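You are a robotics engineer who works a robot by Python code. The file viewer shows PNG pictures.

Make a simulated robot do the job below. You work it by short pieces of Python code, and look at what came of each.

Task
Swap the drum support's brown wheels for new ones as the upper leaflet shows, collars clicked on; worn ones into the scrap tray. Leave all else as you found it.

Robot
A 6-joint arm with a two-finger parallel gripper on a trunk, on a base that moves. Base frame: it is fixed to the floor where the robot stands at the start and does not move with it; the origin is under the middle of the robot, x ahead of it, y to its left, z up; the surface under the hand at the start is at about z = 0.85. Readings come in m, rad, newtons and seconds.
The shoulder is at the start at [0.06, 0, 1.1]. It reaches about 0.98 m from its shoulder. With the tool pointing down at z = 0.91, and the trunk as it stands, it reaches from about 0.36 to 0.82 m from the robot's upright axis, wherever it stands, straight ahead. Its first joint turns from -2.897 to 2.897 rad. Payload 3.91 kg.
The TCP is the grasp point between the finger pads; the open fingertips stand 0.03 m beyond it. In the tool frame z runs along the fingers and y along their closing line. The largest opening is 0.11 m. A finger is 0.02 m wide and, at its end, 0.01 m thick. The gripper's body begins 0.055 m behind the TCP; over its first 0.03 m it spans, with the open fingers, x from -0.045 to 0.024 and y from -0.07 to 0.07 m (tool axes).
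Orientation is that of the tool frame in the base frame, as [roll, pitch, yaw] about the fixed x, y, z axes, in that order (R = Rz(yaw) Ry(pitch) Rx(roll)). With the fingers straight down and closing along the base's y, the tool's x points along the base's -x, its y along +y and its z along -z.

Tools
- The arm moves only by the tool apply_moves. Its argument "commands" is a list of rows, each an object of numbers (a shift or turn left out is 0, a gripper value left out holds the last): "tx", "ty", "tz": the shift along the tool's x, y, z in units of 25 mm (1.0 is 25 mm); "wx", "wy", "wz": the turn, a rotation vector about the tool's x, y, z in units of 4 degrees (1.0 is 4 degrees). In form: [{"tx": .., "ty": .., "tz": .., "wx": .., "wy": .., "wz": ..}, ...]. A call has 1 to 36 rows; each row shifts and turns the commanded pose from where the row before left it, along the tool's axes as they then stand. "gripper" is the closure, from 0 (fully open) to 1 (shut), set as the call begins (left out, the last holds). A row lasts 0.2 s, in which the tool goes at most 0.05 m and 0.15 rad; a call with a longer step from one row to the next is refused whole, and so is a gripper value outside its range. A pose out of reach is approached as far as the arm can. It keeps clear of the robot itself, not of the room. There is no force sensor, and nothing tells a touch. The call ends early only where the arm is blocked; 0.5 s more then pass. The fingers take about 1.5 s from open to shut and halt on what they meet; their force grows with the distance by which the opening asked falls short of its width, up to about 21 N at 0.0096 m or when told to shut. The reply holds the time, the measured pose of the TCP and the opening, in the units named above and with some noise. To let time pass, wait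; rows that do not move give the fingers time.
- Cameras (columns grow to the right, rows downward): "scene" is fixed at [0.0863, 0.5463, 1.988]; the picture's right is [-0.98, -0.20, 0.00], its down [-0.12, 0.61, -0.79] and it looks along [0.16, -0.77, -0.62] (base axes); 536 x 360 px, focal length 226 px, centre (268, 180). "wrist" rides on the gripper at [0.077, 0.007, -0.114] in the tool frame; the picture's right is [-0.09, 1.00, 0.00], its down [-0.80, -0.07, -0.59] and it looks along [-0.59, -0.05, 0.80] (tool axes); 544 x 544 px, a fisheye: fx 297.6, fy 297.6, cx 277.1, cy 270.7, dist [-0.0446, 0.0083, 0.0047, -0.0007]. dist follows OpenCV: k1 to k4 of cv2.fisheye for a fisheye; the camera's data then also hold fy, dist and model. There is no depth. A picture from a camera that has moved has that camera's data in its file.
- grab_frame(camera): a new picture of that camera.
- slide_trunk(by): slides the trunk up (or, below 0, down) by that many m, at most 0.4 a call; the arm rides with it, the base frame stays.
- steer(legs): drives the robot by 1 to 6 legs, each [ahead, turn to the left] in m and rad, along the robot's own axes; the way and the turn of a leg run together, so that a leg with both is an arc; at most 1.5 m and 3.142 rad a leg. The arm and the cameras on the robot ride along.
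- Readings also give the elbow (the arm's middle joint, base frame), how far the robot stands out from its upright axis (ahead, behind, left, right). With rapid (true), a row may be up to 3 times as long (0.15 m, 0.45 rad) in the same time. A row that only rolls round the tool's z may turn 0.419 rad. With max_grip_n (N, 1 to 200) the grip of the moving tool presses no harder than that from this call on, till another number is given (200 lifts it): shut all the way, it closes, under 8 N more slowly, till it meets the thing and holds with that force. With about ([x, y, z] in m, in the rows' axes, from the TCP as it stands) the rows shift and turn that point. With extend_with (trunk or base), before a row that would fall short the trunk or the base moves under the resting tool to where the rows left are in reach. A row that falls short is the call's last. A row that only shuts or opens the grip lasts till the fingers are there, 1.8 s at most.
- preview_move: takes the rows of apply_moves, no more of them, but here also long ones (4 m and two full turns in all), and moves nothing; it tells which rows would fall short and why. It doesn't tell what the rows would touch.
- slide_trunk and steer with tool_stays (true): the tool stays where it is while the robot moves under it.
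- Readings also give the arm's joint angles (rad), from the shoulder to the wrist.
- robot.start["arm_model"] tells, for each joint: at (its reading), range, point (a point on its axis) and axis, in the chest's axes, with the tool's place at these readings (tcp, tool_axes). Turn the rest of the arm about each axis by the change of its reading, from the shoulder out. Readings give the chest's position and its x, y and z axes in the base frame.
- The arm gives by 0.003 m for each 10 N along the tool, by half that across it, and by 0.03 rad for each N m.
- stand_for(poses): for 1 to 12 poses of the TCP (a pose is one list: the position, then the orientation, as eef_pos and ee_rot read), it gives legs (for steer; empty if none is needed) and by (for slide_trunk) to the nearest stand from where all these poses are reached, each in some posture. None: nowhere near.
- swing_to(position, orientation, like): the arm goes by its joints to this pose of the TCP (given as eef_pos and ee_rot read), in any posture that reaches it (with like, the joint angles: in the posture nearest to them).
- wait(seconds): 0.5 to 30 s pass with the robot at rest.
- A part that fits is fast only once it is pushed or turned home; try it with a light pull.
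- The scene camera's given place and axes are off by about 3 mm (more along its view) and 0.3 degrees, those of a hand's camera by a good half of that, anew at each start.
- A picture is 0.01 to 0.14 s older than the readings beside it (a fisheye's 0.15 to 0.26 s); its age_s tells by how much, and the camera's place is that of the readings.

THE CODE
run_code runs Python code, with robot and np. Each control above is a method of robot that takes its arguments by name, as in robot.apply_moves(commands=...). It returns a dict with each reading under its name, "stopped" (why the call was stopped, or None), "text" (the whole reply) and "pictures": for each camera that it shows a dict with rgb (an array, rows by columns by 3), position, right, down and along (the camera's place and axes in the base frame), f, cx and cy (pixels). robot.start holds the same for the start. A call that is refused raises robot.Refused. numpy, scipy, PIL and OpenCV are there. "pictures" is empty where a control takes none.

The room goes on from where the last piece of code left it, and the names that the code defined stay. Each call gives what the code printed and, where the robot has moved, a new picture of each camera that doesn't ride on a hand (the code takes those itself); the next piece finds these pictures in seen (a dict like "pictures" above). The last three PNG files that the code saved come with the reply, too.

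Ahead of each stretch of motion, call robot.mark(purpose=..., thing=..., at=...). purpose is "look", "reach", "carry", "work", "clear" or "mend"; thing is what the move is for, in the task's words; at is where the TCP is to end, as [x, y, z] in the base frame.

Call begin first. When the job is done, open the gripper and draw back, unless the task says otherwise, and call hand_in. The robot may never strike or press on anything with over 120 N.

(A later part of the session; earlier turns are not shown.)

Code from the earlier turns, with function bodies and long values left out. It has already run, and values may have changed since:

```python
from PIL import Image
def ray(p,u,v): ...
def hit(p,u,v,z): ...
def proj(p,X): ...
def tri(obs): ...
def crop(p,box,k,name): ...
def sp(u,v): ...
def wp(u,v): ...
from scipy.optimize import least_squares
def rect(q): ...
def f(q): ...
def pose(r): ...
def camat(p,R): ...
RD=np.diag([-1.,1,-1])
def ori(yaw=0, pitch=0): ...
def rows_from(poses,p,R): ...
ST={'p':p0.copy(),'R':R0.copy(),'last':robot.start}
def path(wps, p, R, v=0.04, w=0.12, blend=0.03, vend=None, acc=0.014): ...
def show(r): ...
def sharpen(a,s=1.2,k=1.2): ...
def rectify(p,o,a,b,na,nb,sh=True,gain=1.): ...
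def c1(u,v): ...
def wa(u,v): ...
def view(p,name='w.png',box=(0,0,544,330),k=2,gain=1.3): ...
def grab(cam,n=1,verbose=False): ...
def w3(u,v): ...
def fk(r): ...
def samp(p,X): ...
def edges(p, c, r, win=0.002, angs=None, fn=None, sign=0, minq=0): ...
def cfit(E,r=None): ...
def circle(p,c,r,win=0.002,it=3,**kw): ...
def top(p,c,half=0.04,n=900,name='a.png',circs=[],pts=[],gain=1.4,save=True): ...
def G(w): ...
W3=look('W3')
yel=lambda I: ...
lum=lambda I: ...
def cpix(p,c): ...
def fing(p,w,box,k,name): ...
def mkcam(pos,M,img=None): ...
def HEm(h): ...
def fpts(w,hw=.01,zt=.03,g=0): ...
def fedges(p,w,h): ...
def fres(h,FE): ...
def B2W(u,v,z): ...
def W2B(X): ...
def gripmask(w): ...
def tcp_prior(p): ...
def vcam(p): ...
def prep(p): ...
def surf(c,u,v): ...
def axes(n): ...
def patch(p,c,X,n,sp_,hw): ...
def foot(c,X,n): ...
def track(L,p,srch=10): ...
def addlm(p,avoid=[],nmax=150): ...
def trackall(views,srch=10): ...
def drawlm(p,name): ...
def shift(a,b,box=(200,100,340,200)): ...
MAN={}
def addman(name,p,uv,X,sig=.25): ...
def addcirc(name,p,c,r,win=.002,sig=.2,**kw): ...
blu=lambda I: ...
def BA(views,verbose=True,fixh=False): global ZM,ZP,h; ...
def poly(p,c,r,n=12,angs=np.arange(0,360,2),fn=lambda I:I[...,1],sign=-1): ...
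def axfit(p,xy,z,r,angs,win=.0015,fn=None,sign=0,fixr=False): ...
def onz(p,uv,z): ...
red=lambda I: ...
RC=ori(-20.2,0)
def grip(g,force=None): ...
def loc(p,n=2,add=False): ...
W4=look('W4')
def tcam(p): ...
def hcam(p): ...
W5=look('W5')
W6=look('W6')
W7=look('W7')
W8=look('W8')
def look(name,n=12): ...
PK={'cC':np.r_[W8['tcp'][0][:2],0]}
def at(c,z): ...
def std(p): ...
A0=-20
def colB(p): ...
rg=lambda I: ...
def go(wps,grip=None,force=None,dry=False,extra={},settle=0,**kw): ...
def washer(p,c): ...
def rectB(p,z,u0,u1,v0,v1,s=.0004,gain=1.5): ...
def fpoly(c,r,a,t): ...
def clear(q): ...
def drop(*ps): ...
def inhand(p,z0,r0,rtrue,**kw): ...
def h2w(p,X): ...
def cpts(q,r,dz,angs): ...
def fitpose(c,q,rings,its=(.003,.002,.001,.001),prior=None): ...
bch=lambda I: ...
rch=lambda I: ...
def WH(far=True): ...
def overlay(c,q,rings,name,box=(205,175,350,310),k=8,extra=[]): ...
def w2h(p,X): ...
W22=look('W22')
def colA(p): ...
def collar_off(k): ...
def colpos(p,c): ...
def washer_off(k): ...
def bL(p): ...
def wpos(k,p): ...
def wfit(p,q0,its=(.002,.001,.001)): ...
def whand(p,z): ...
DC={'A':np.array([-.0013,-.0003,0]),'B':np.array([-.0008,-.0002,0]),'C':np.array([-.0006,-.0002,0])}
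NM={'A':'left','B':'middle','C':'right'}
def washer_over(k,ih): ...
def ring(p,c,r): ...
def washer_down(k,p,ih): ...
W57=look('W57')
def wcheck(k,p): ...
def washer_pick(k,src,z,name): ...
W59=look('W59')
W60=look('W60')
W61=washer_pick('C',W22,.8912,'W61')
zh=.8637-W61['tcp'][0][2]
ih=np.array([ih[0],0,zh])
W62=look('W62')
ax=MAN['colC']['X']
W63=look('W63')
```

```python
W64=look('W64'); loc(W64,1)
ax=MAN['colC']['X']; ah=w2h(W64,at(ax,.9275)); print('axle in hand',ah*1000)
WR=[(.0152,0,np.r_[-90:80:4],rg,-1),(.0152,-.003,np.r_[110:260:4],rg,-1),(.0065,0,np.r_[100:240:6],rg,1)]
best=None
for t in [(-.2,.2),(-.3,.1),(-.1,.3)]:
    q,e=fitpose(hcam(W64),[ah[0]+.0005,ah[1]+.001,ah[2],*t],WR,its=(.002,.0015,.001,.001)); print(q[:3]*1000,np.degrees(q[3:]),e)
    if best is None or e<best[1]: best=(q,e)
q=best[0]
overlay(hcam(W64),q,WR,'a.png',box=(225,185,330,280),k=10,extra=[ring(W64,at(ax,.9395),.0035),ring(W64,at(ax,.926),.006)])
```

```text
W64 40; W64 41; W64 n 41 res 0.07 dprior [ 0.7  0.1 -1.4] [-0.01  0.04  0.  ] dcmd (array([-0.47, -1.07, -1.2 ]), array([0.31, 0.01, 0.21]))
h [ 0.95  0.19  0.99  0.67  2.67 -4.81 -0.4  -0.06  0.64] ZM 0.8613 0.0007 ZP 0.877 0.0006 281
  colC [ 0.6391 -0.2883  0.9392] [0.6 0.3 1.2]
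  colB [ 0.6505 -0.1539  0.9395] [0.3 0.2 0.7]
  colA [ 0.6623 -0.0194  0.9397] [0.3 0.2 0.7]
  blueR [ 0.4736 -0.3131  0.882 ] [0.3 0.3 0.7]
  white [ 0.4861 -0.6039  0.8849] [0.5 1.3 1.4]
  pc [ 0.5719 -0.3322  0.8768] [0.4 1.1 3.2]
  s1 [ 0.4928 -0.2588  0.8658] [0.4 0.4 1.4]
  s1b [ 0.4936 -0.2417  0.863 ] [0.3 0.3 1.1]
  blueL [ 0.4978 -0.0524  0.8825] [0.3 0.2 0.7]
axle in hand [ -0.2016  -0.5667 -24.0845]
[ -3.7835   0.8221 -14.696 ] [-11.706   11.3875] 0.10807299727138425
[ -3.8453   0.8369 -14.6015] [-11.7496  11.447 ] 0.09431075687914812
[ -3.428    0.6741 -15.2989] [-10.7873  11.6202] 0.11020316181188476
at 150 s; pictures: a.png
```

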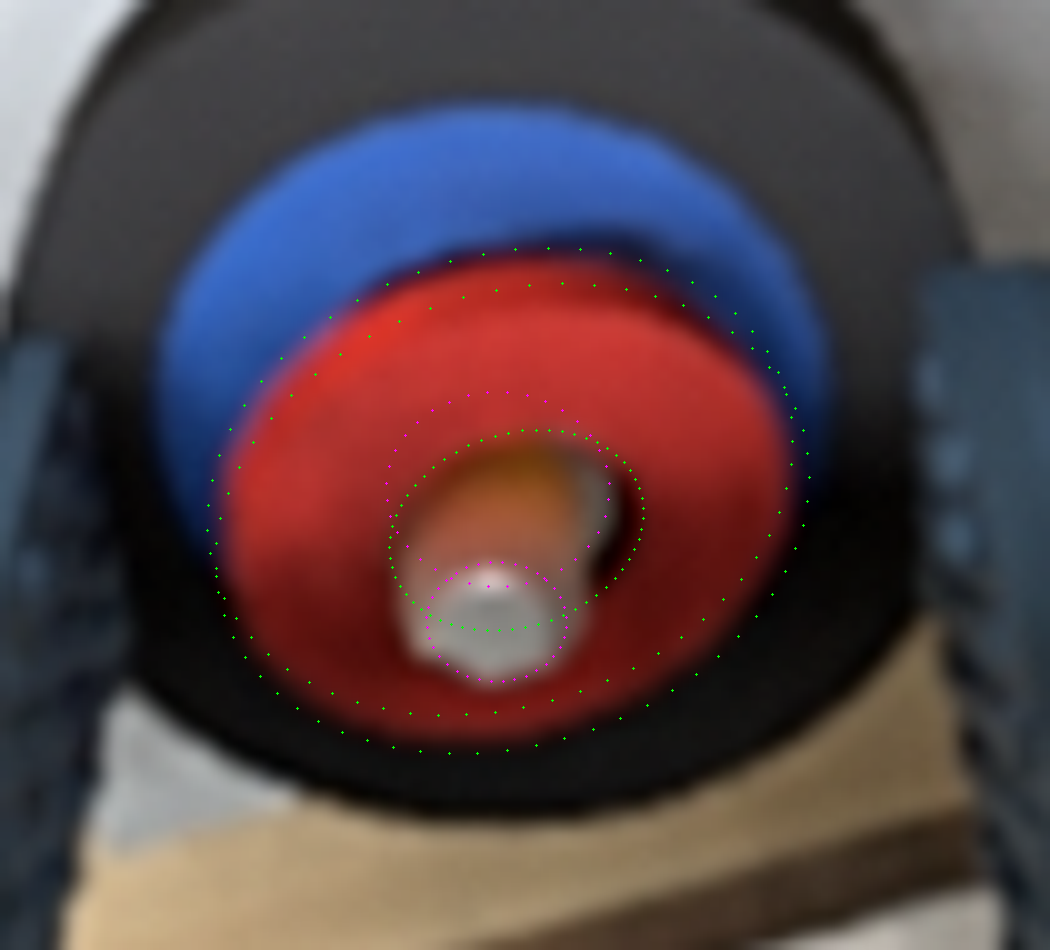

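```python
d=RC@RD@np.array([-.0007,-.0015,0])
robot.mark(purpose='mend',thing='right washer caught on the shoulder',at=(ST['p']+d).tolist())
go([(ST['p']+d,RC,.001)],grip=G(.031),force=8,acc=.01,settle=2)
W65=look('W65'); loc(W65,1); wcheck('C',W65); print('axle in hand',w2h(W65,at(ax,.9275))*1000)
view(W65,'a.png',(200,170,350,285),8,1.5)
```

```text
t 151.5 pos [ 0.6378 -0.2881  0.9531] err mm [-1.  -0.1  0.3] rot err deg [ 0.34 -0.    0.23] w 0.0313 stopped None
W65 46; W65 45; W65 n 45 res 0.06 dprior [-0.1 -0.7 -0.7] [-0.02 -0.01 -0.03] dcmd (array([-0.7, -0.6, -0.3]), array([0.34, 0.03, 0.2 ]))
h [ 0.98  0.18  1.    0.66  2.49 -4.83 -0.4  -0.06  0.64] ZM 0.8613 0.0007 ZP 0.877 0.0006 282
  colC [ 0.6391 -0.2882  0.9392] [0.6 0.3 1.2]
  colB [ 0.6505 -0.1538  0.9396] [0.3 0.2 0.7]
  colA [ 0.6623 -0.0194  0.9397] [0.3 0.2 0.7]
  blueR [ 0.4736 -0.3131  0.882 ] [0.3 0.3 0.7]
  white [ 0.4861 -0.6039  0.8849] [0.5 1.3 1.4]
  pc [ 0.5719 -0.3321  0.8768] [0.4 1.1 3.2]
  s1 [ 0.4928 -0.2588  0.8658] [0.4 0.4 1.4]
  s1b [ 0.4936 -0.2417  0.8631] [0.3 0.3 1.1]
  blueL [ 0.4978 -0.0524  0.8825] [0.3 0.2 0.7]
far (np.float64(0.9281), np.float64(15.2), 40, np.float64(0.3)) near (np.float64(0.9289), np.float64(15.2), 40, np.float64(0.7)) hole (np.float64(0.9231), np.float64(6.5), 29, np.float64(0.28))
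axle in hand [  0.89     0.5497 -24.9904]
at 152 s; pictures: scene, a.png
```

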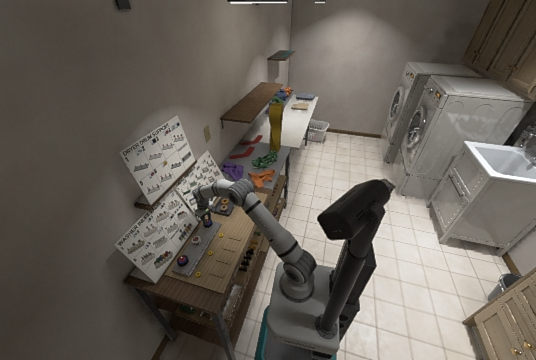

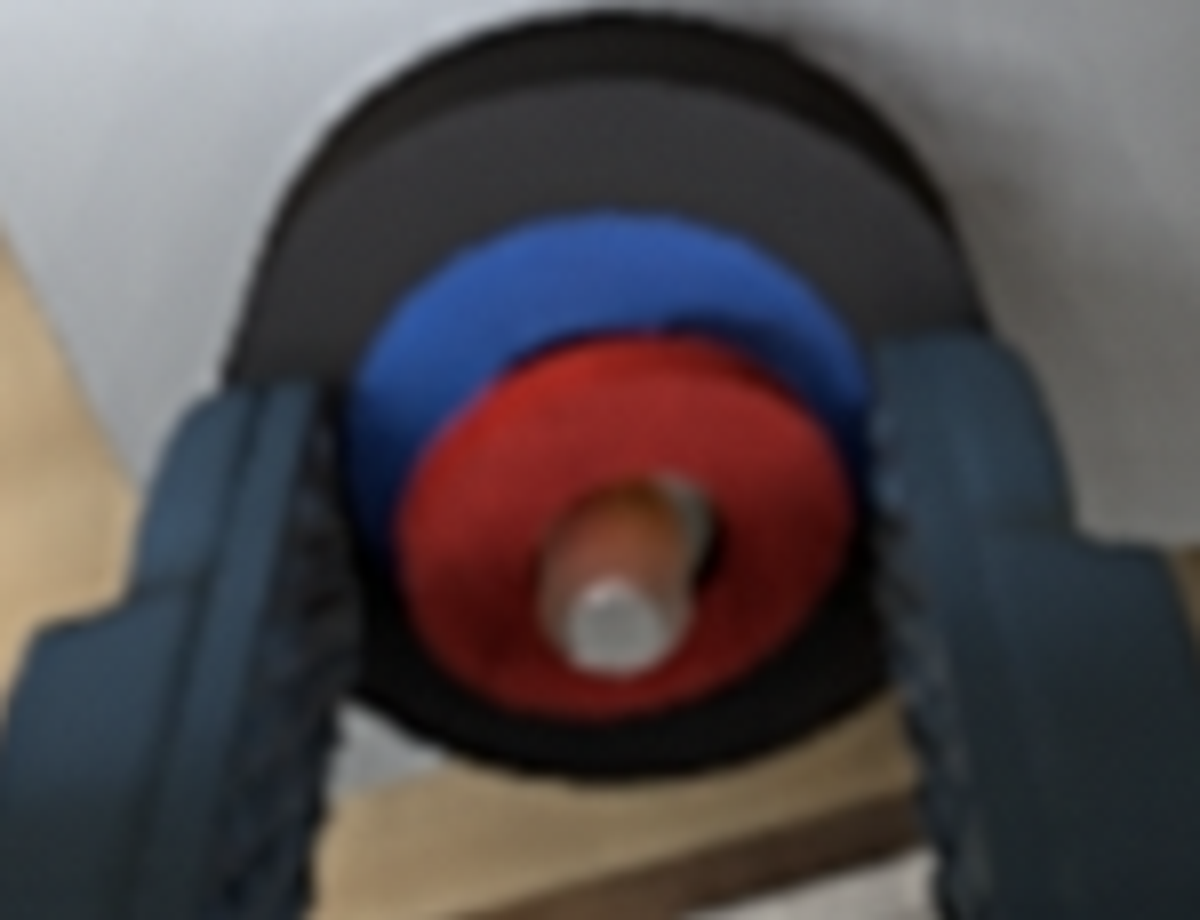

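```python
def pause(s=.5):
    r=robot.wait(seconds=s); ST['last']=r; show(r); return r
pause()
W66=look('W66'); loc(W66,1); wcheck('C',W66); print('axle in hand',w2h(W66,at(ax,.9275))*1000)
view(W66,'a.png',(200,170,350,285),8,1.5)
```

```text
t 152.0 pos [ 0.6378 -0.2881  0.953 ] err mm [-1.  -0.1  0.2] rot err deg [ 0.34 -0.    0.23] w 0.0313 stopped None
W66 44; W66 44; W66 n 44 res 0.06 dprior [-0.2 -0.6 -0.6] [-0.01  0.01 -0.03] dcmd (array([-0.65, -0.57, -0.28]), array([0.33, 0.01, 0.21]))
h [ 0.99  0.18  1.01  0.68  2.41 -4.85 -0.4  -0.06  0.64] ZM 0.8614 0.0007 ZP 0.8771 0.0006 282
  colC [ 0.6391 -0.2882  0.9392] [0.6 0.3 1.2]
  colB [ 0.6505 -0.1538  0.9396] [0.3 0.2 0.7]
  colA [ 0.6623 -0.0194  0.9397] [0.3 0.2 0.7]
  blueR [ 0.4736 -0.313   0.882 ] [0.3 0.3 0.7]
  white [ 0.4861 -0.6039  0.8849] [0.5 1.3 1.4]
  pc [ 0.5719 -0.3321  0.8768] [0.4 1.1 3.2]
  s1 [ 0.4928 -0.2588  0.8658] [0.4 0.4 1.4]
  s1b [ 0.4936 -0.2417  0.8631] [0.3 0.3 1.1]
  blueL [ 0.4978 -0.0524  0.8825] [0.3 0.2 0.7]
far (np.float64(0.9281), np.float64(15.2), 40, np.float64(0.37)) near (np.float64(0.9288), np.float64(15.2), 40, np.float64(0.57)) hole (np.float64(0.9233), np.float64(6.5), 30, np.float64(0.68))
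axle in hand [  0.8473   0.5001 -25.0015]
at 152 s; pictures: scene, a.png
```

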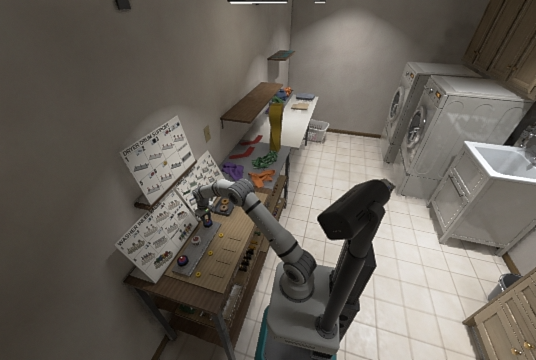

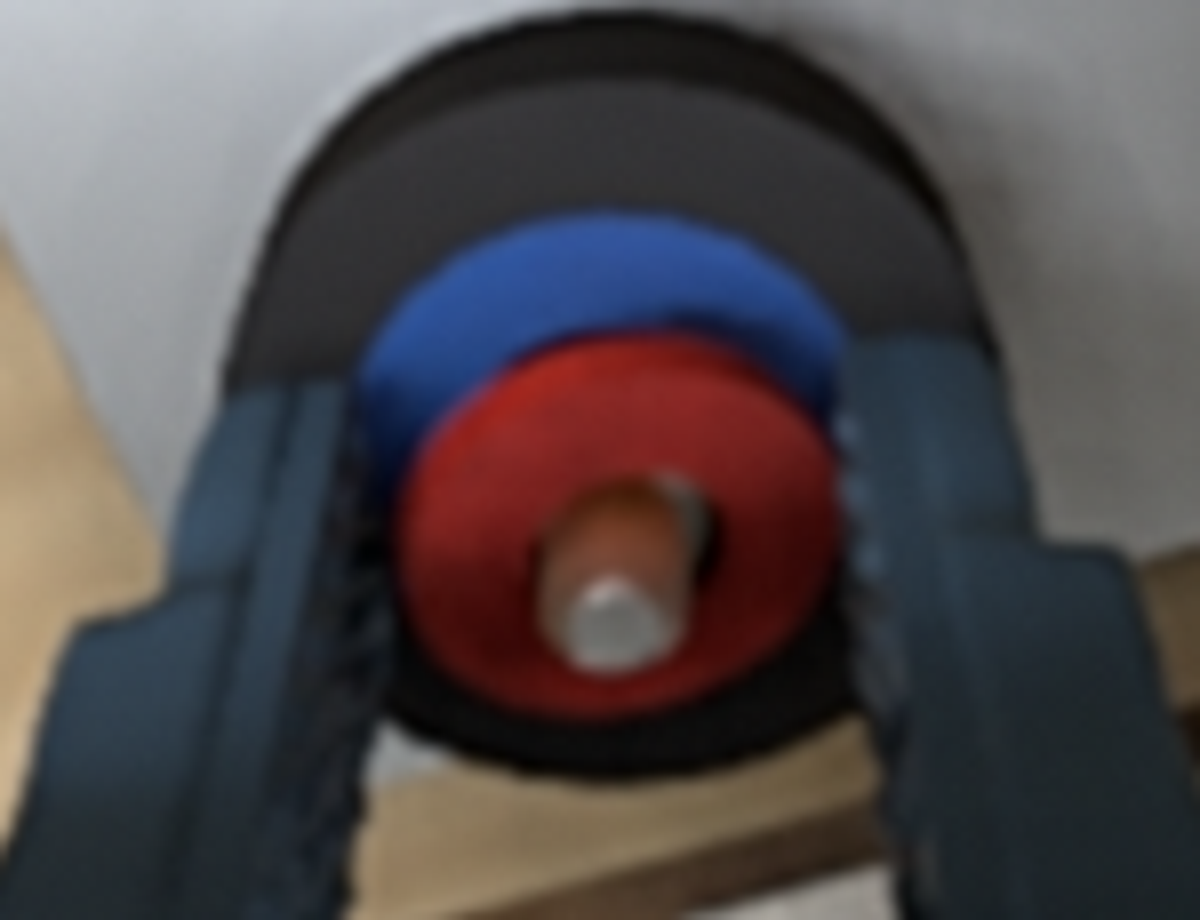

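```python
d=RC@RD@np.array([-.0008,-.0011,-.0003])
robot.mark(purpose='mend',thing='right washer caught on the shoulder',at=(ST['p']+d).tolist())
go([(ST['p']+d,RC,.001)],acc=.01,settle=2)
W67=look('W67'); loc(W67,1); wcheck('C',W67); print('axle in hand',w2h(W67,at(ax,.9275))*1000)
view(W67,'a.png',(200,170,350,285),8,1.5)
```

```text
t 152.9 pos [ 0.6372 -0.2888  0.9524] err mm [-0.4 -0.  -0.1] rot err deg [ 0.34 -0.    0.23] w 0.0313 stopped None
W67 42; W67 44; W67 n 44 res 0.06 dprior [ 0.2  0.  -0.1] [-0.   -0.   -0.02] dcmd (array([-1.03, -0.19, -0.53]), array([ 0.34, -0.  ,  0.2 ]))
h [ 0.99  0.19  1.    0.68  2.42 -4.82 -0.4  -0.06  0.65] ZM 0.8613 0.0007 ZP 0.8771 0.0006 283
  colC [ 0.6391 -0.2882  0.9392] [0.6 0.3 1.2]
  colB [ 0.6505 -0.1538  0.9396] [0.3 0.2 0.7]
  colA [ 0.6623 -0.0194  0.9397] [0.3 0.2 0.7]
  blueR [ 0.4736 -0.313   0.8821] [0.3 0.3 0.7]
  white [ 0.4861 -0.6039  0.8849] [0.5 1.3 1.4]
  pc [ 0.5719 -0.3321  0.8768] [0.4 1.1 3.2]
  s1 [ 0.4928 -0.2588  0.8659] [0.4 0.4 1.4]
  s1b [ 0.4936 -0.2417  0.8631] [0.3 0.3 1.1]
  blueL [ 0.4978 -0.0524  0.8825] [0.3 0.2 0.7]
far (np.float64(0.927), np.float64(15.2), 40, np.float64(0.24)) near (np.float64(0.9227), np.float64(15.2), 40, np.float64(0.15)) hole (np.float64(0.9257), np.float64(6.5), 40, np.float64(0.15))
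axle in hand [  2.1379   1.3716 -24.4591]
at 153 s; pictures: scene, a.png
```

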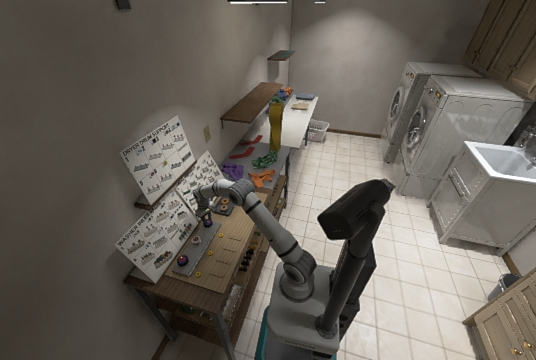

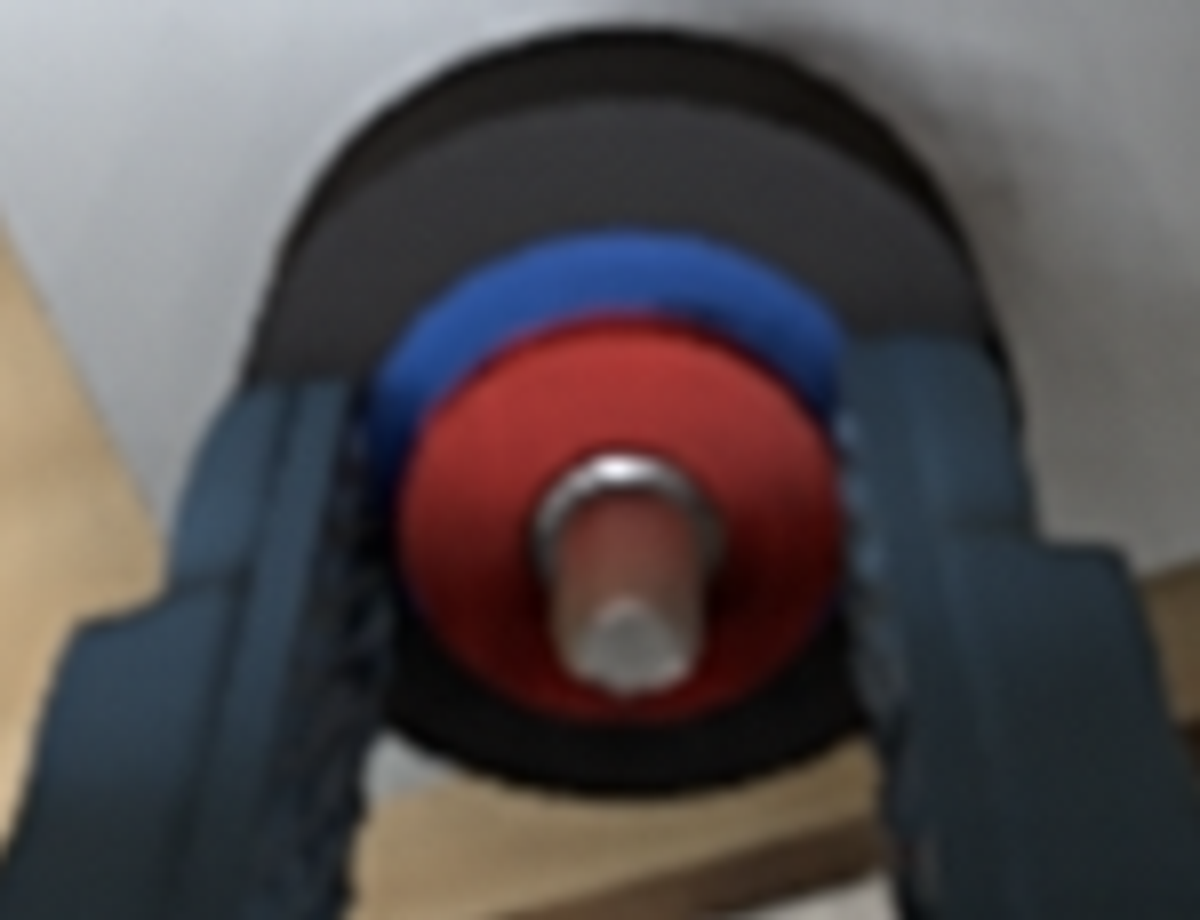

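```python
robot.mark(purpose='clear',thing='right washer',at=at(ST['p'],.99).tolist())
grip(G(.042),force=200)
def collar_pick(k,src,name):
    c=circle(vcam(src),at(PK['c'+k],.8733),.0129,.002,fn=yel,sign=-1)[0]
    tgt=at(c,.8952)-DC[k]+[.0003,0,0]
    robot.mark(purpose='reach',thing=NM[k]+' collar',at=tgt.tolist())
    go([(at(ST['p'],max(.975,ST['p'][2]+.001)),RC,.018),(at(ST['p'],.998),RC,.025),(at(tgt,.975),RC,.04),(at(tgt,.912),RC,.028),(tgt,RC,.009)],acc=.012,blend=.025)
    r_=grip(1); p=look(name); loc(p,1); print(p['tcp'][0],c); return p
def chand(p,z,v=True):
    c=hcam(p); a=circle(c,(0.0005,0,z),.0047,.0018,fn=rch,sign=1); b=circle(c,a[0],.0129,.0012,fn=yel,sign=-1,angs=np.r_[-65:66:3,115:246:3])
    if v: print(p['name'],'hole',np.round(a[0]*1000,2),round(a[1]*1000,3),round(a[2],2),'rim',np.round(b[0]*1000,2),round(b[1]*1000,3),round(b[2],2))
    return a[0]
DC['C']=np.array([-.0009,-.0004,0])
W68=collar_pick('C',W63,'W68')
zh=.8733-W68['tcp'][0][2]; ih=chand(W68,zh)
print('ref',W4['tcp'][0],w2h(W4,MAN['colC']['X'])*1000); chand(W5,w2h(W4,MAN['colC']['X'])[2]); chand(W6,w2h(W4,MAN['colC']['X'])[2]); print(W7['tcp'][0],W8['tcp'][0]); chand(W8,.8733-W8['tcp'][0][2])
view(W68,'a.png',(220,185,340,275),8,1.8)
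```

```text
t 153.7 pos [ 0.6375 -0.2888  0.9521] err mm [-0.1 -0.  -0.4] rot err deg [ 0.34 -0.    0.23] w 0.0425 stopped None
t 156.6 pos [ 0.5431 -0.2462  0.8951] err mm [-0.5  0.4 -0.1] rot err deg [0.36 0.05 0.23] w 0.0425 stopped None
t 157.3 pos [ 0.5434 -0.2461  0.8955] err mm [-0.2  0.5  0.3] rot err deg [0.36 0.05 0.23] w 0.0247 stopped None
W68 41; W68 38; W68 n 38 res 0.2 dprior [ 0.5  0.2 -0.4] [ 0.03 -0.01 -0.02] dcmd (array([-0.38,  0.59, -0.08]), array([0.38, 0.09, 0.19]))
h [ 0.96  0.2   1.    0.75  2.6  -4.81 -0.4  -0.06  0.64] ZM 0.8613 0.0007 ZP 0.8771 0.0006 285
  colC [ 0.6391 -0.2882  0.9392] [0.6 0.3 1.2]
  colB [ 0.6505 -0.1538  0.9396] [0.3 0.2 0.7]
  colA [ 0.6623 -0.0194  0.9397] [0.3 0.2 0.7]
  blueR [ 0.4735 -0.3131  0.8821] [0.3 0.3 0.7]
  white [ 0.4861 -0.6041  0.8848] [0.5 1.3 1.4]
  pc [ 0.5719 -0.3321  0.8768] [0.4 1.1 3.2]
  s1 [ 0.4928 -0.2588  0.8658] [0.4 0.4 1.4]
  s1b [ 0.4936 -0.2417  0.8631] [0.3 0.3 1.1]
  blueL [ 0.4978 -0.0524  0.8825] [0.3 0.2 0.7]
[ 0.5433 -0.246   0.8951] [ 0.5424 -0.247   0.8733]
W68 hole [ -0.93   0.16 -21.82] 4.65 0.09 rim [ -1.42   0.22 -21.82] 12.919 0.07
ref [ 0.6394 -0.2885  0.9597] [ -0.2815   0.192  -20.4625]
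W5 hole [ -0.35  -0.08 -20.46] 4.771 0.09 rim [ -0.85   0.03 -20.46] 12.853 0.15
W6 hole [ -0.31   0.07 -20.46] 4.693 0.17 rim [ -0.74   0.02 -20.46] 13.013 0.11
[ 0.543  -0.247   0.8931] [ 0.543  -0.2467  0.8915]
W8 hole [ -0.89  -0.06 -18.22] 4.716 0.07 rim [ -1.27  -0.03 -18.22] 12.857 0.12
at 157 s; pictures: scene, a.png
```

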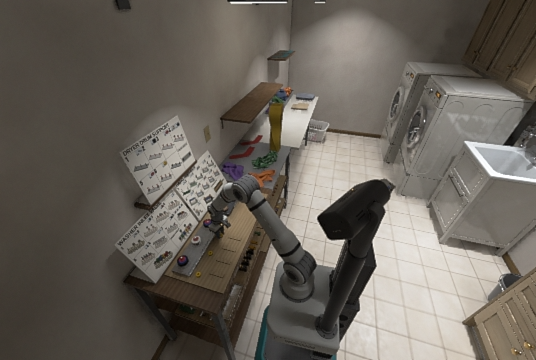

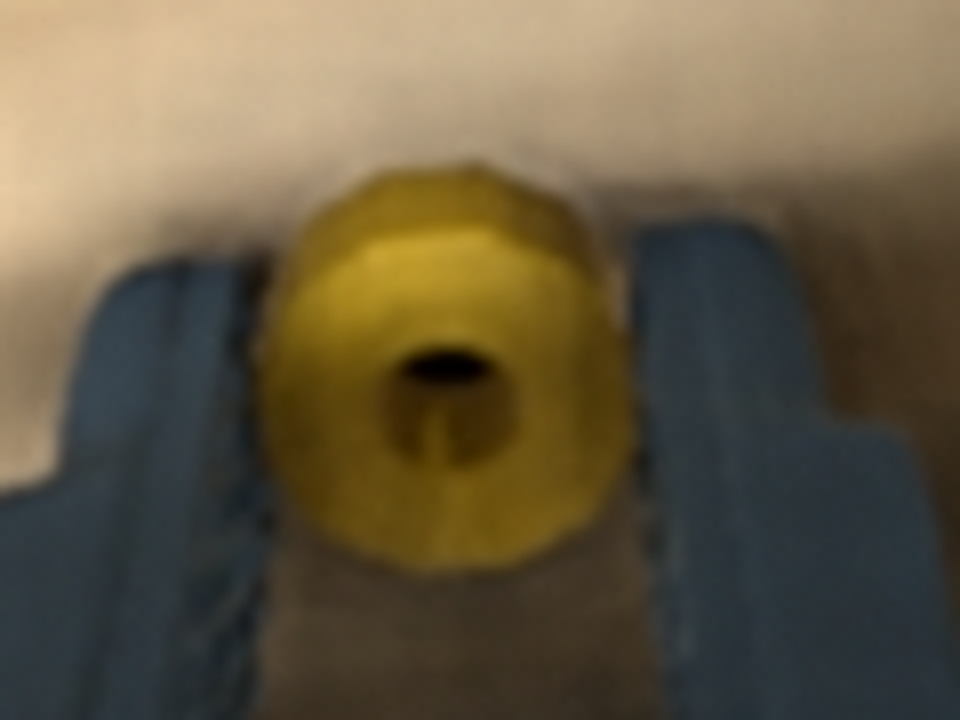

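```python
def collar_over(k,ih):
    tgt=at(MAN['col'+k]['X'],.9535-ih[2])-RC@RD@np.r_[ih[:2],0]-DC[k]
    robot.mark(purpose='carry',thing=NM[k]+' collar to its axle',at=tgt.tolist())
    go([(at(ST['p'],.99),RC,.03),(at(tgt,.997),RC,.03),(at(tgt,.984),RC,.014),(tgt,RC,.006)],acc=.012,blend=.03,settle=3)
def collar_err(k,p,zh):
    ih=chand(p,zh); Xb=h2w(p,ih+[0,0,-.012]); d=MAN['col'+k]['X']-Xb; print('bottom',Xb,'to go',d*1000,'in hand axes',w2h(p,MAN['col'+k]['X'])[:2]*1000-ih[:2]*1000); return d
zh=.8728-W68['tcp'][0][2]; ih=chand(W68,zh); ih[1]=0
collar_over('C',ih)
W69=look('W69'); loc(W69,1); d=collar_err('C',W69,zh)
view(W69,'a.png',(220,170,340,275),8,1.8)
```

```text
W68 hole [ -0.65   0.14 -22.32] 4.669 0.08 rim [ -1.14   0.19 -22.32] 12.965 0.06
t 160.2 pos [ 0.6396 -0.2881  0.9765] err mm [-1.  -0.1  0.7] rot err deg [0.36 0.05 0.23] w 0.0247 stopped None
W69 59; W69 57; W69 n 57 res 0.05 dprior [ 0.2 -0.2 -0.5] [ 0.01 -0.01  0.01] dcmd (array([-1.26,  0.41, -0.78]), array([0.37, 0.06, 0.18]))
h [ 0.97  0.2   1.    0.76  2.53 -4.8  -0.4  -0.06  0.64] ZM 0.8613 0.0007 ZP 0.8771 0.0006 285
  colC [ 0.6391 -0.2882  0.9393] [0.6 0.3 1.2]
  colB [ 0.6505 -0.1538  0.9396] [0.3 0.2 0.7]
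  colA [ 0.6623 -0.0194  0.9397] [0.3 0.2 0.7]
  blueR [ 0.4735 -0.3131  0.8821] [0.3 0.3 0.7]
  white [ 0.4861 -0.6041  0.8848] [0.5 1.3 1.4]
  pc [ 0.5719 -0.3321  0.8768] [0.4 1.1 3.2]
  s1 [ 0.4928 -0.2588  0.8658] [0.4 0.4 1.4]
  s1b [ 0.4935 -0.2417  0.8631] [0.3 0.3 1.1]
  blueL [ 0.4978 -0.0524  0.8826] [0.3 0.2 0.7]
W69 hole [ -0.57   0.02 -22.32] 4.883 0.12 rim [ -1.51   0.05 -22.32] 12.642 0.15
bottom [ 0.6388 -0.2872  0.9407] to go [ 0.3089 -1.013  -1.4714] in hand axes [ 0.6418 -0.8543]
at 160 s; pictures: scene, a.png
```

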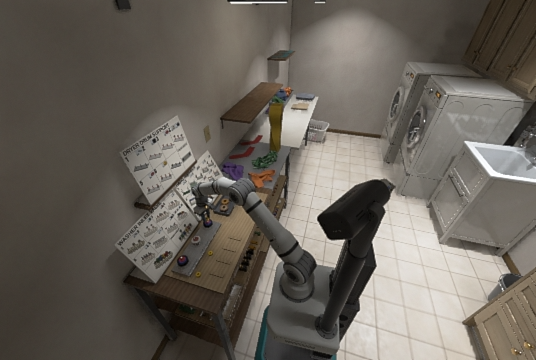

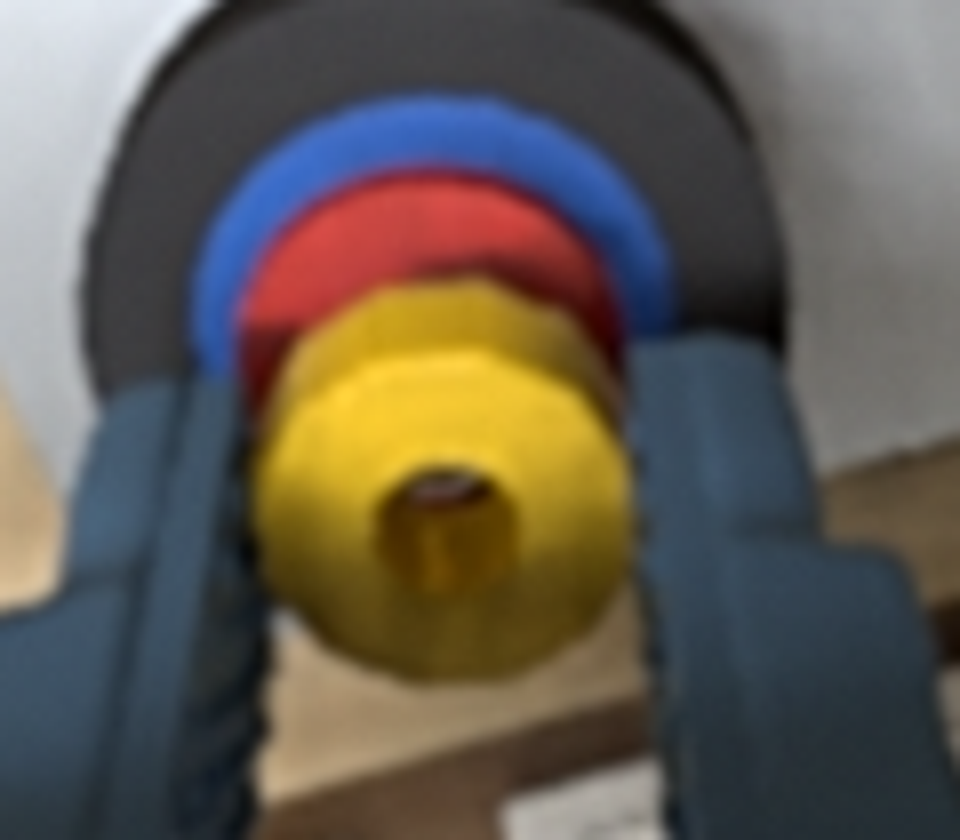

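```python
robot.mark(purpose='work',thing='right collar onto its axle',at=at(ST['p']+d,.961).tolist())
go([(ST['p']+[d[0]+.0002,d[1],0],RC,.002)],acc=.01,settle=2)
W70=look('W70'); loc(W70,1); d=collar_err('C',W70,zh)
view(W70,'a.png',(220,170,340,275),8,1.8)
```

```text
t 161.0 pos [ 0.6403 -0.2896  0.9771] err mm [-0.8 -0.6  1.3] rot err deg [0.36 0.05 0.23] w 0.0247 stopped None
W70 58; W70 57; W70 n 57 res 0.06 dprior [-0.2  0.1 -1.2] [ 0.02 -0.02 -0.01] dcmd (array([-1.34,  0.35, -0.81]), array([0.36, 0.08, 0.19]))
h [ 0.98  0.21  1.01  0.8   2.43 -4.8  -0.4  -0.06  0.64] ZM 0.8613 0.0007 ZP 0.8771 0.0006 285
  colC [ 0.6391 -0.2882  0.9393] [0.6 0.3 1.2]
  colB [ 0.6505 -0.1538  0.9396] [0.3 0.2 0.7]
  colA [ 0.6623 -0.0194  0.9398] [0.3 0.2 0.7]
  blueR [ 0.4735 -0.3131  0.8821] [0.3 0.3 0.7]
  white [ 0.4861 -0.6041  0.8848] [0.5 1.3 1.4]
  pc [ 0.5719 -0.3321  0.8768] [0.4 1.1 3.2]
  s1 [ 0.4928 -0.2588  0.8658] [0.4 0.4 1.4]
  s1b [ 0.4935 -0.2417  0.8631] [0.3 0.3 1.1]
  blueL [ 0.4978 -0.0524  0.8825] [0.3 0.2 0.7]
W70 hole [ -0.78   0.01 -22.32] 4.734 0.09 rim [ -1.54  -0.   -22.32] 12.633 0.18
bottom [ 0.639  -0.2882  0.9407] to go [ 0.1112 -0.0143 -1.4224] in hand axes [0.1142 0.0169]
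at 161 s; pictures: scene, a.png
```

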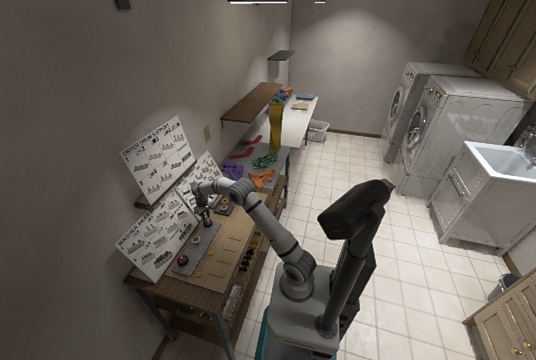

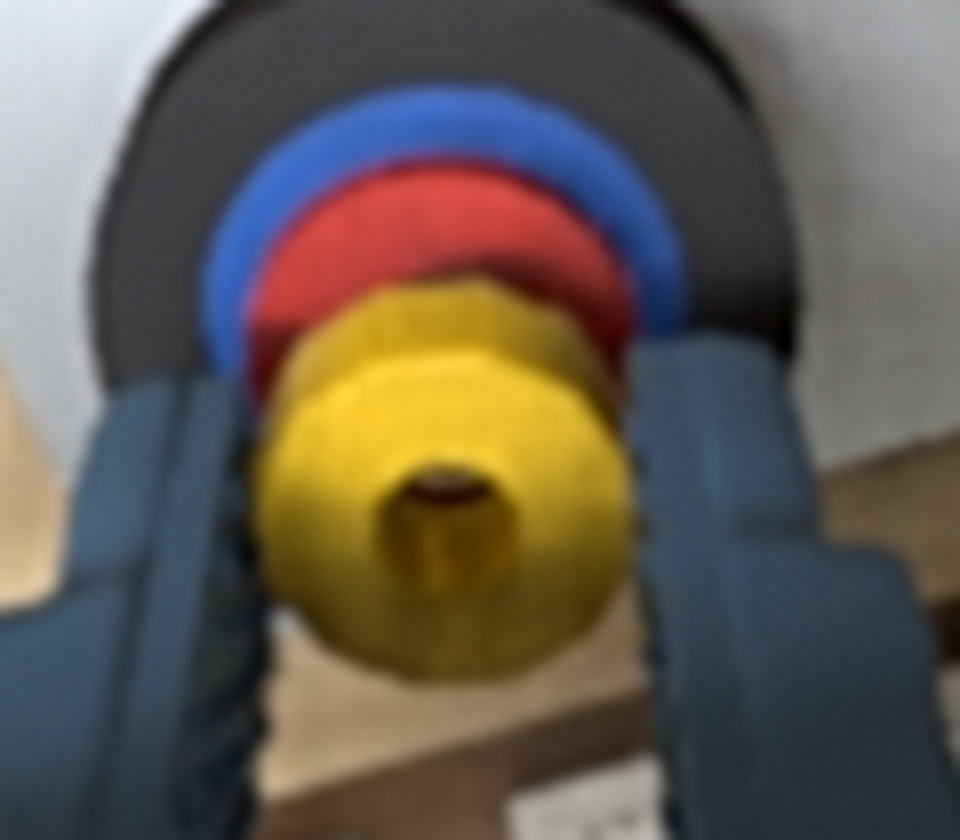

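```python
go([(ST['p']+[.0001,0,-.008],RC,.003)],acc=.006,settle=1)
W71=look('W71'); loc(W71,1); d=collar_err('C',W71,zh)
view(W71,'a.png',(220,170,340,275),8,1.8)
```

```text
t 162.1 pos [ 0.6409 -0.2884  0.9681] err mm [-0.3  0.6  0.3] rot err deg [0.36 0.05 0.23] w 0.0247 stopped None
W71 57; W71 56; W71 n 56 res 0.05 dprior [-0.5 -0.3  0.5] [-0.01 -0.   -0.03] dcmd (array([-1.68,  0.12,  0.51]), array([0.34, 0.1 , 0.19]))
h [ 0.98  0.2   1.    0.78  2.5  -4.84 -0.4  -0.06  0.64] ZM 0.8614 0.0007 ZP 0.8771 0.0006 285
  colC [ 0.6391 -0.2882  0.9393] [0.6 0.3 1.2]
  colB [ 0.6505 -0.1538  0.9396] [0.3 0.2 0.7]
  colA [ 0.6623 -0.0194  0.9398] [0.3 0.2 0.7]
  blueR [ 0.4736 -0.3131  0.8821] [0.3 0.3 0.7]
  white [ 0.4861 -0.6041  0.8848] [0.5 1.3 1.4]
  pc [ 0.5719 -0.3321  0.8768] [0.4 1.1 3.2]
  s1 [ 0.4928 -0.2588  0.8659] [0.4 0.4 1.4]
  s1b [ 0.4936 -0.2417  0.8631] [0.3 0.3 1.1]
  blueL [ 0.4978 -0.0524  0.8826] [0.3 0.2 0.7]
W71 hole [ -0.7    0.02 -22.32] 4.74 0.09 rim [ -1.55   0.08 -22.32] 12.64 0.17
bottom [ 0.6388 -0.2885  0.934 ] to go [0.3018 0.2612 5.239 ] in hand axes [0.1747 0.3748]
at 162 s; pictures: scene, a.png
```

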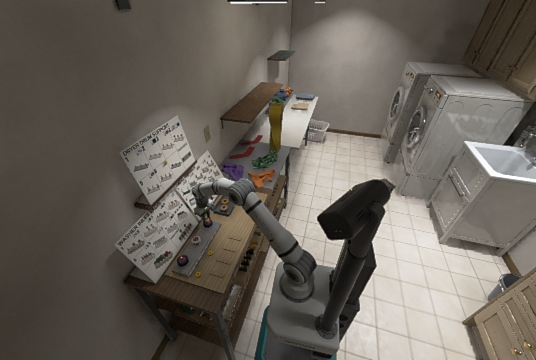

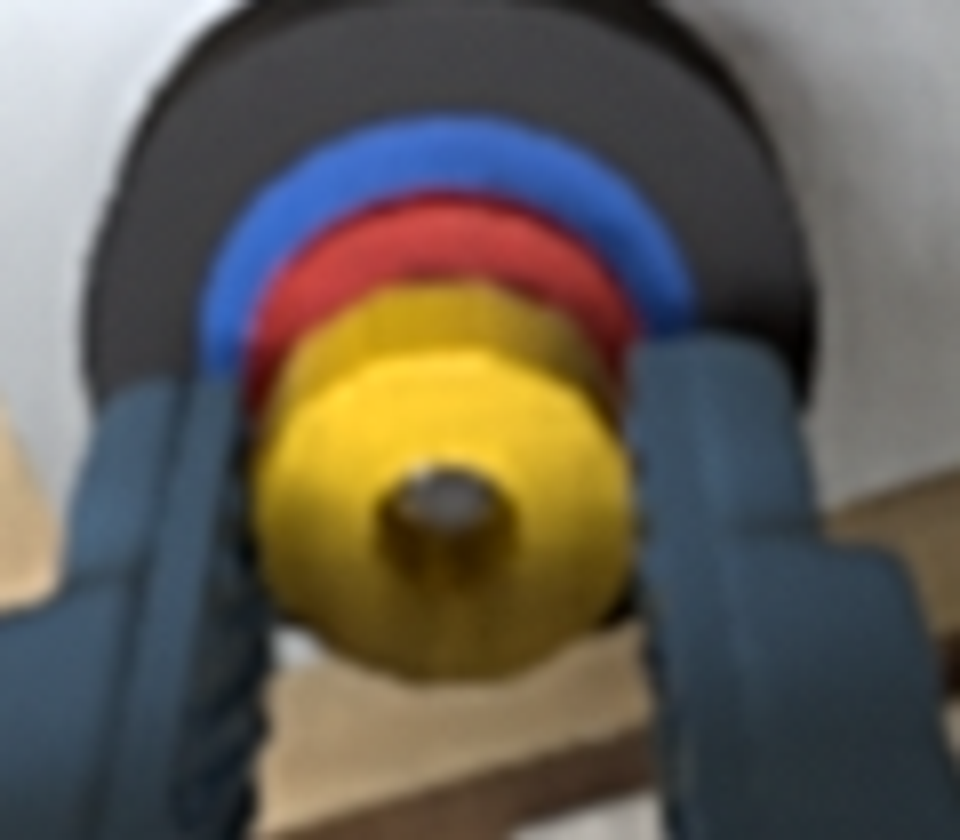

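```python
go([(ST['p']+[.0002,.0002,-.0105],RC,.003)],acc=.006,settle=1)
W72=look('W72'); loc(W72,1); d=collar_err('C',W72,zh)
def ctop(k,p):
    ax=MAN['col'+k]['X']; a=circle(vcam(p),ax,.0047,.002,fn=yel,sign=1)
    near=axfit(p,ax[:2],ax[2],.0129,np.r_[140:221:3]+A0,.0015,fn=lambda I:I[...,1],sign=-1,fixr=True)
    far=axfit(p,ax[:2],ax[2],.0129,np.r_[-40:41:3]+A0,.0015,fn=yel,sign=-1,fixr=True)
    print(p['name'],'top z by near',near[0],'by far',far[0],'tcp',p['tcp'][0])
ctop('C',W72); ctop('C',W4)
a=[np.array(Image.fromarray(np.clip(sharpen(p['f32'],1.2,.8)*1.8,0,255).astype(np.uint8)).crop((235,185,320,275)).resize((765,810),Image.BICUBIC)) for p in (W4,W72)]
Image.fromarray(np.hstack(a)).save('a.png')
```

```text
t 163.2 pos [ 0.6394 -0.2874  0.963 ] err mm [-2.   1.4  5.7] rot err deg [0.35 0.18 0.17] w 0.0247 stopped None
W72 54; W72 54; W72 n 54 res 0.06 dprior [-0.3 -0.5 -0.3] [-0.02 -0.03  0.01] dcmd (array([-2.12,  0.2 ,  5.19]), array([0.4 , 0.11, 0.19]))
h [ 0.98  0.2   1.01  0.79  2.48 -4.87 -0.4  -0.06  0.64] ZM 0.8614 0.0007 ZP 0.8771 0.0006 285
  colC [ 0.6391 -0.2882  0.9393] [0.6 0.3 1.2]
  colB [ 0.6505 -0.1538  0.9396] [0.3 0.2 0.7]
  colA [ 0.6623 -0.0194  0.9398] [0.3 0.2 0.7]
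  blueR [ 0.4736 -0.3131  0.8821] [0.3 0.3 0.7]
  white [ 0.4861 -0.6041  0.8848] [0.5 1.3 1.4]
  pc [ 0.5719 -0.3321  0.8768] [0.4 1.1 3.2]
  s1 [ 0.4928 -0.2588  0.8659] [0.4 0.4 1.4]
  s1b [ 0.4936 -0.2417  0.8632] [0.3 0.3 1.1]
  blueL [ 0.4978 -0.0524  0.8826] [0.3 0.2 0.7]
W72 hole [ -0.54   0.05 -22.32] 4.955 0.09 rim [ -1.22   0.01 -22.32] 12.95 0.13
bottom [ 0.6387 -0.2882  0.9282] to go [ 0.3881 -0.0138 11.0674] in hand axes [0.3225 0.186 ]
W72 top z by near 0.939 by far 0.9387 tcp [ 0.6393 -0.2886  0.9625]
W4 top z by near 0.9389 by far 0.9384 tcp [ 0.6394 -0.2885  0.9597]
at 163 s; pictures: scene, a.png
```

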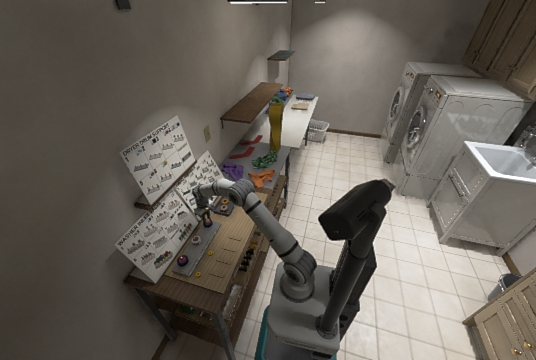

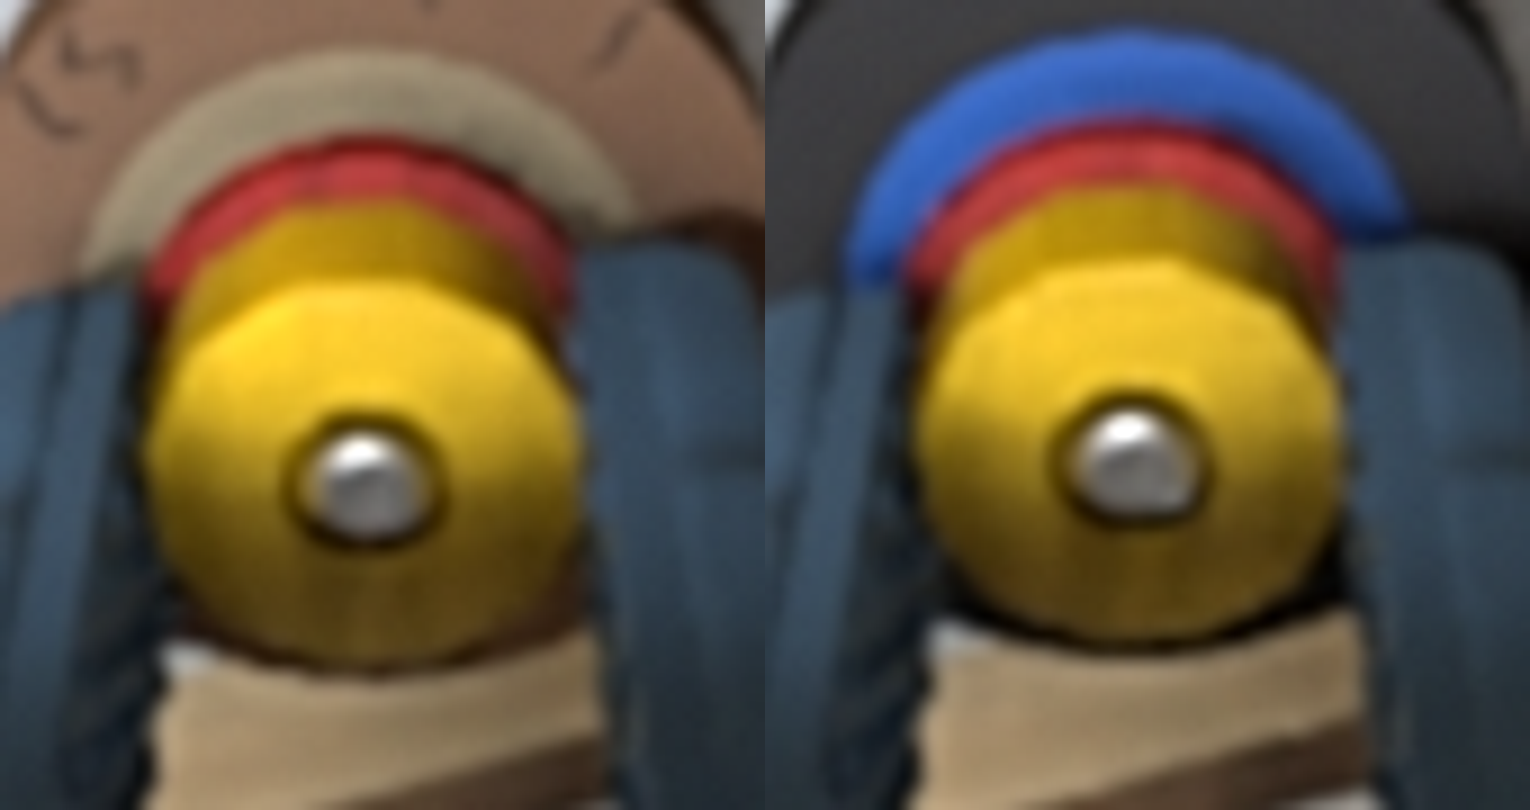

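```python
def pull_test(k,unload,name):
    robot.mark(purpose='work',thing=NM[k]+' collar, light pull to check the click',at=at(ST['p'],.978).tolist())
    go([(ST['p']+[0,0,unload],RC,.006)],acc=.02)
    go([(ST['p']+[0,0,.001],RC,.001),(ST['p']+[0,0,.015],RC,.005)],grip=G(.0205),force=2.5,acc=.006,blend=.0003,settle=1)
    p=look(name); loc(p,1); ctop(k,p); return p
W73=pull_test('C',.0052,'W73')
view(W73,'a.png',(220,170,340,275),8,1.8)
```

```text
t 163.8 pos [ 0.6395 -0.2875  0.963 ] err mm [-1.9  1.3  0.5] rot err deg [0.35 0.18 0.17] w 0.0247 stopped None
t 165.2 pos [ 0.6421 -0.2898  0.9764] err mm [ 0.7 -1.  -1.1] rot err deg [-0.03  0.19  0.23] w 0.0248 stopped None
W73 62; W73 59; W73 n 59 res 0.06 dprior [-0.9 -0.3 -0.6] [-0.01 -0.03 -0.01] dcmd (array([-0.38, -0.32, -1.78]), array([-0.06,  0.12,  0.19]))
h [ 0.98  0.2   1.01  0.84  2.5  -4.93 -0.4  -0.06  0.64] ZM 0.8614 0.0007 ZP 0.8771 0.0006 285
  colC [ 0.6391 -0.2882  0.9393] [0.6 0.3 1.2]
  colB [ 0.6505 -0.1538  0.9397] [0.3 0.2 0.7]
  colA [ 0.6623 -0.0194  0.9398] [0.3 0.2 0.7]
  blueR [ 0.4736 -0.3131  0.8821] [0.3 0.3 0.7]
  white [ 0.4862 -0.6041  0.8848] [0.5 1.3 1.4]
  pc [ 0.5719 -0.3321  0.8769] [0.4 1.1 3.2]
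  s1 [ 0.4929 -0.2588  0.8659] [0.4 0.4 1.4]
  s1b [ 0.4936 -0.2417  0.8632] [0.3 0.3 1.1]
  blueL [ 0.4978 -0.0524  0.8826] [0.3 0.2 0.7]
W73 top z by near 0.9405 by far 0.9381 tcp [ 0.641  -0.2892  0.9757]
at 165 s; pictures: scene, a.png
```

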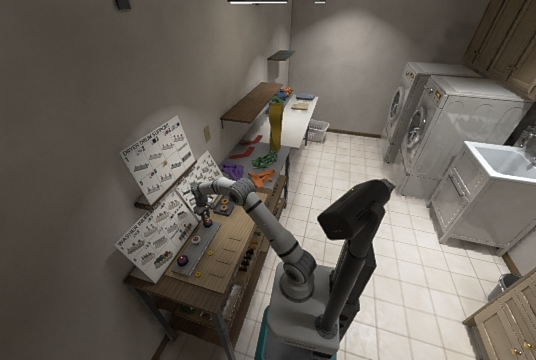

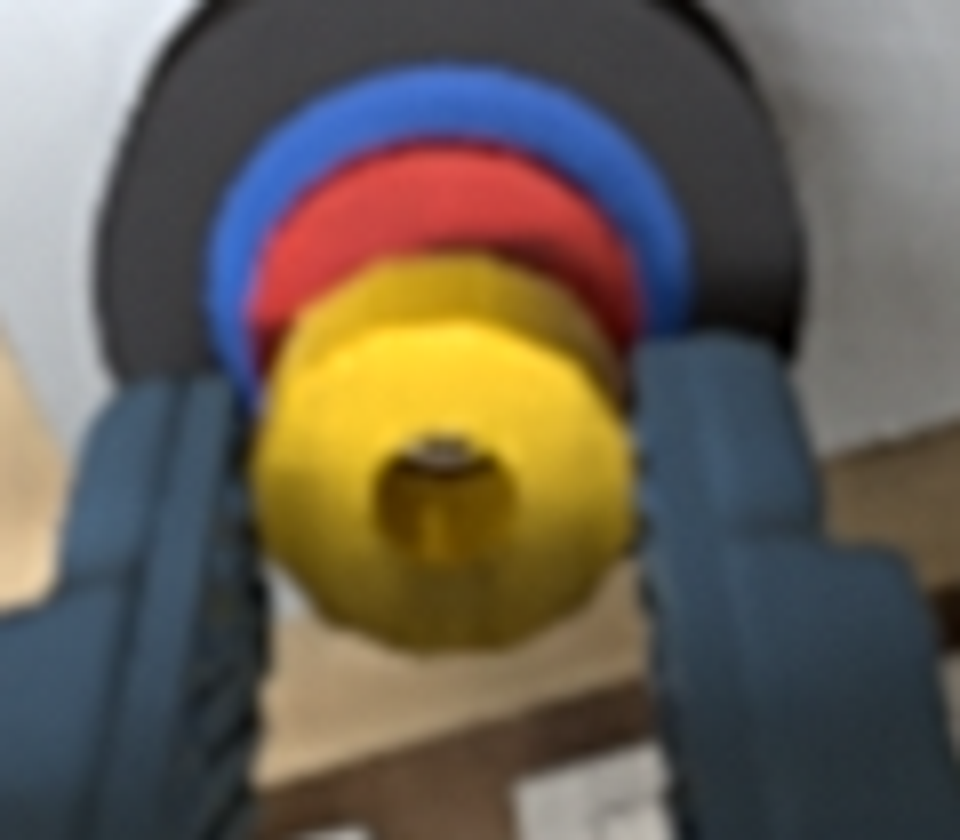

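```python
def ecc(pa,pb,ca,cb,half=.0165,rmax=.0145,rmin=0,cams=hcam,n=165):
    out=[]
    for p,c in ((pa,ca),(pb,cb)):
        g=np.linspace(-half,half,n); X=np.array(c)+np.stack([*np.meshgrid(g,g,indexing='ij'),np.zeros((n,n))],-1); I=samp(cams(p),X)
        out.append(np.log(I[...,1]+20).astype(np.float32))
    g=np.linspace(-half,half,n); r=np.hypot(*np.meshgrid(g,g)); m=((r<rmax)&(r>=rmin))
    def f(t):
        U,V=np.meshgrid(g,g,indexing='ij'); X=np.array(cb)+np.stack([U[m]+t[0]*1e-3,V[m]+t[1]*1e-3,np.full(m.sum(),t[2]*1e-3)],-1)[::3]; I=samp(cams(pb),X)
        return np.log(I[...,1]+20)*t[3]+t[4]+t[5]*U[m][::3]*50-out[0][m][::3]
    s=least_squares(f,[0,0,0,1,0,0],loss='soft_l1',f_scale=.05,diff_step=None,x_scale=[1,1,1,.1,.1,.1]); return np.array(cb)+s.x[:3]*1e-3,np.median(abs(s.fun))
c70=np.array([-.00075,0,zh])
for p,c in ((W71,c70),(W73,c70+[-.002,0,0]),(W5,np.array([-.0003,0,-.0205]))):
    r_=ecc(W70,p,c70,c,rmin=.0055); print(p['name'],r_[0]*1000,r_[1],h2w(p,r_[0]))
r_=ecc(W70,W72,c70,c70,rmin=.006); print('W72',r_[0]*1000,r_[1],h2w(W72,r_[0]))
r_=ecc(W70,W4,c70,np.array([-.0003,0,-.0205]),rmin=.006); print('W4',r_[0]*1000,r_[1],h2w(W4,r_[0]))
ax=MAN['colC']['X']
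ims=[top(vcam(p),ax,half=.018,n=520,save=False,gain=1.6,circs=[(ax,.0047),(ax,.0129),(ax-[0,0,.012],.0129)]) for p in (W3,W4,W72)]
Image.fromarray(np.hstack(ims)).save('a.png')
```

```text
W71 [ -0.7415  -0.     -22.3184] 0.009240235806772912 [ 0.6388 -0.2885  0.946 ]
W73 [ -2.7468  -0.0078 -22.3075] 0.03886153976338447 [ 0.6384 -0.2882  0.9534]
W5 [ -0.3008  -0.0036 -20.4991] 0.031315885928210996 [ 0.6385 -0.2881  0.9706]
W72 [ -0.7485  -0.0002 -22.3079] 0.027550201374392458 [ 0.6386 -0.2882  0.9402]
W4 [ -0.2952  -0.0231 -20.4671] 0.03529512143392255 [ 0.639  -0.2884  0.9393]
at 165 s; pictures: a.png
```

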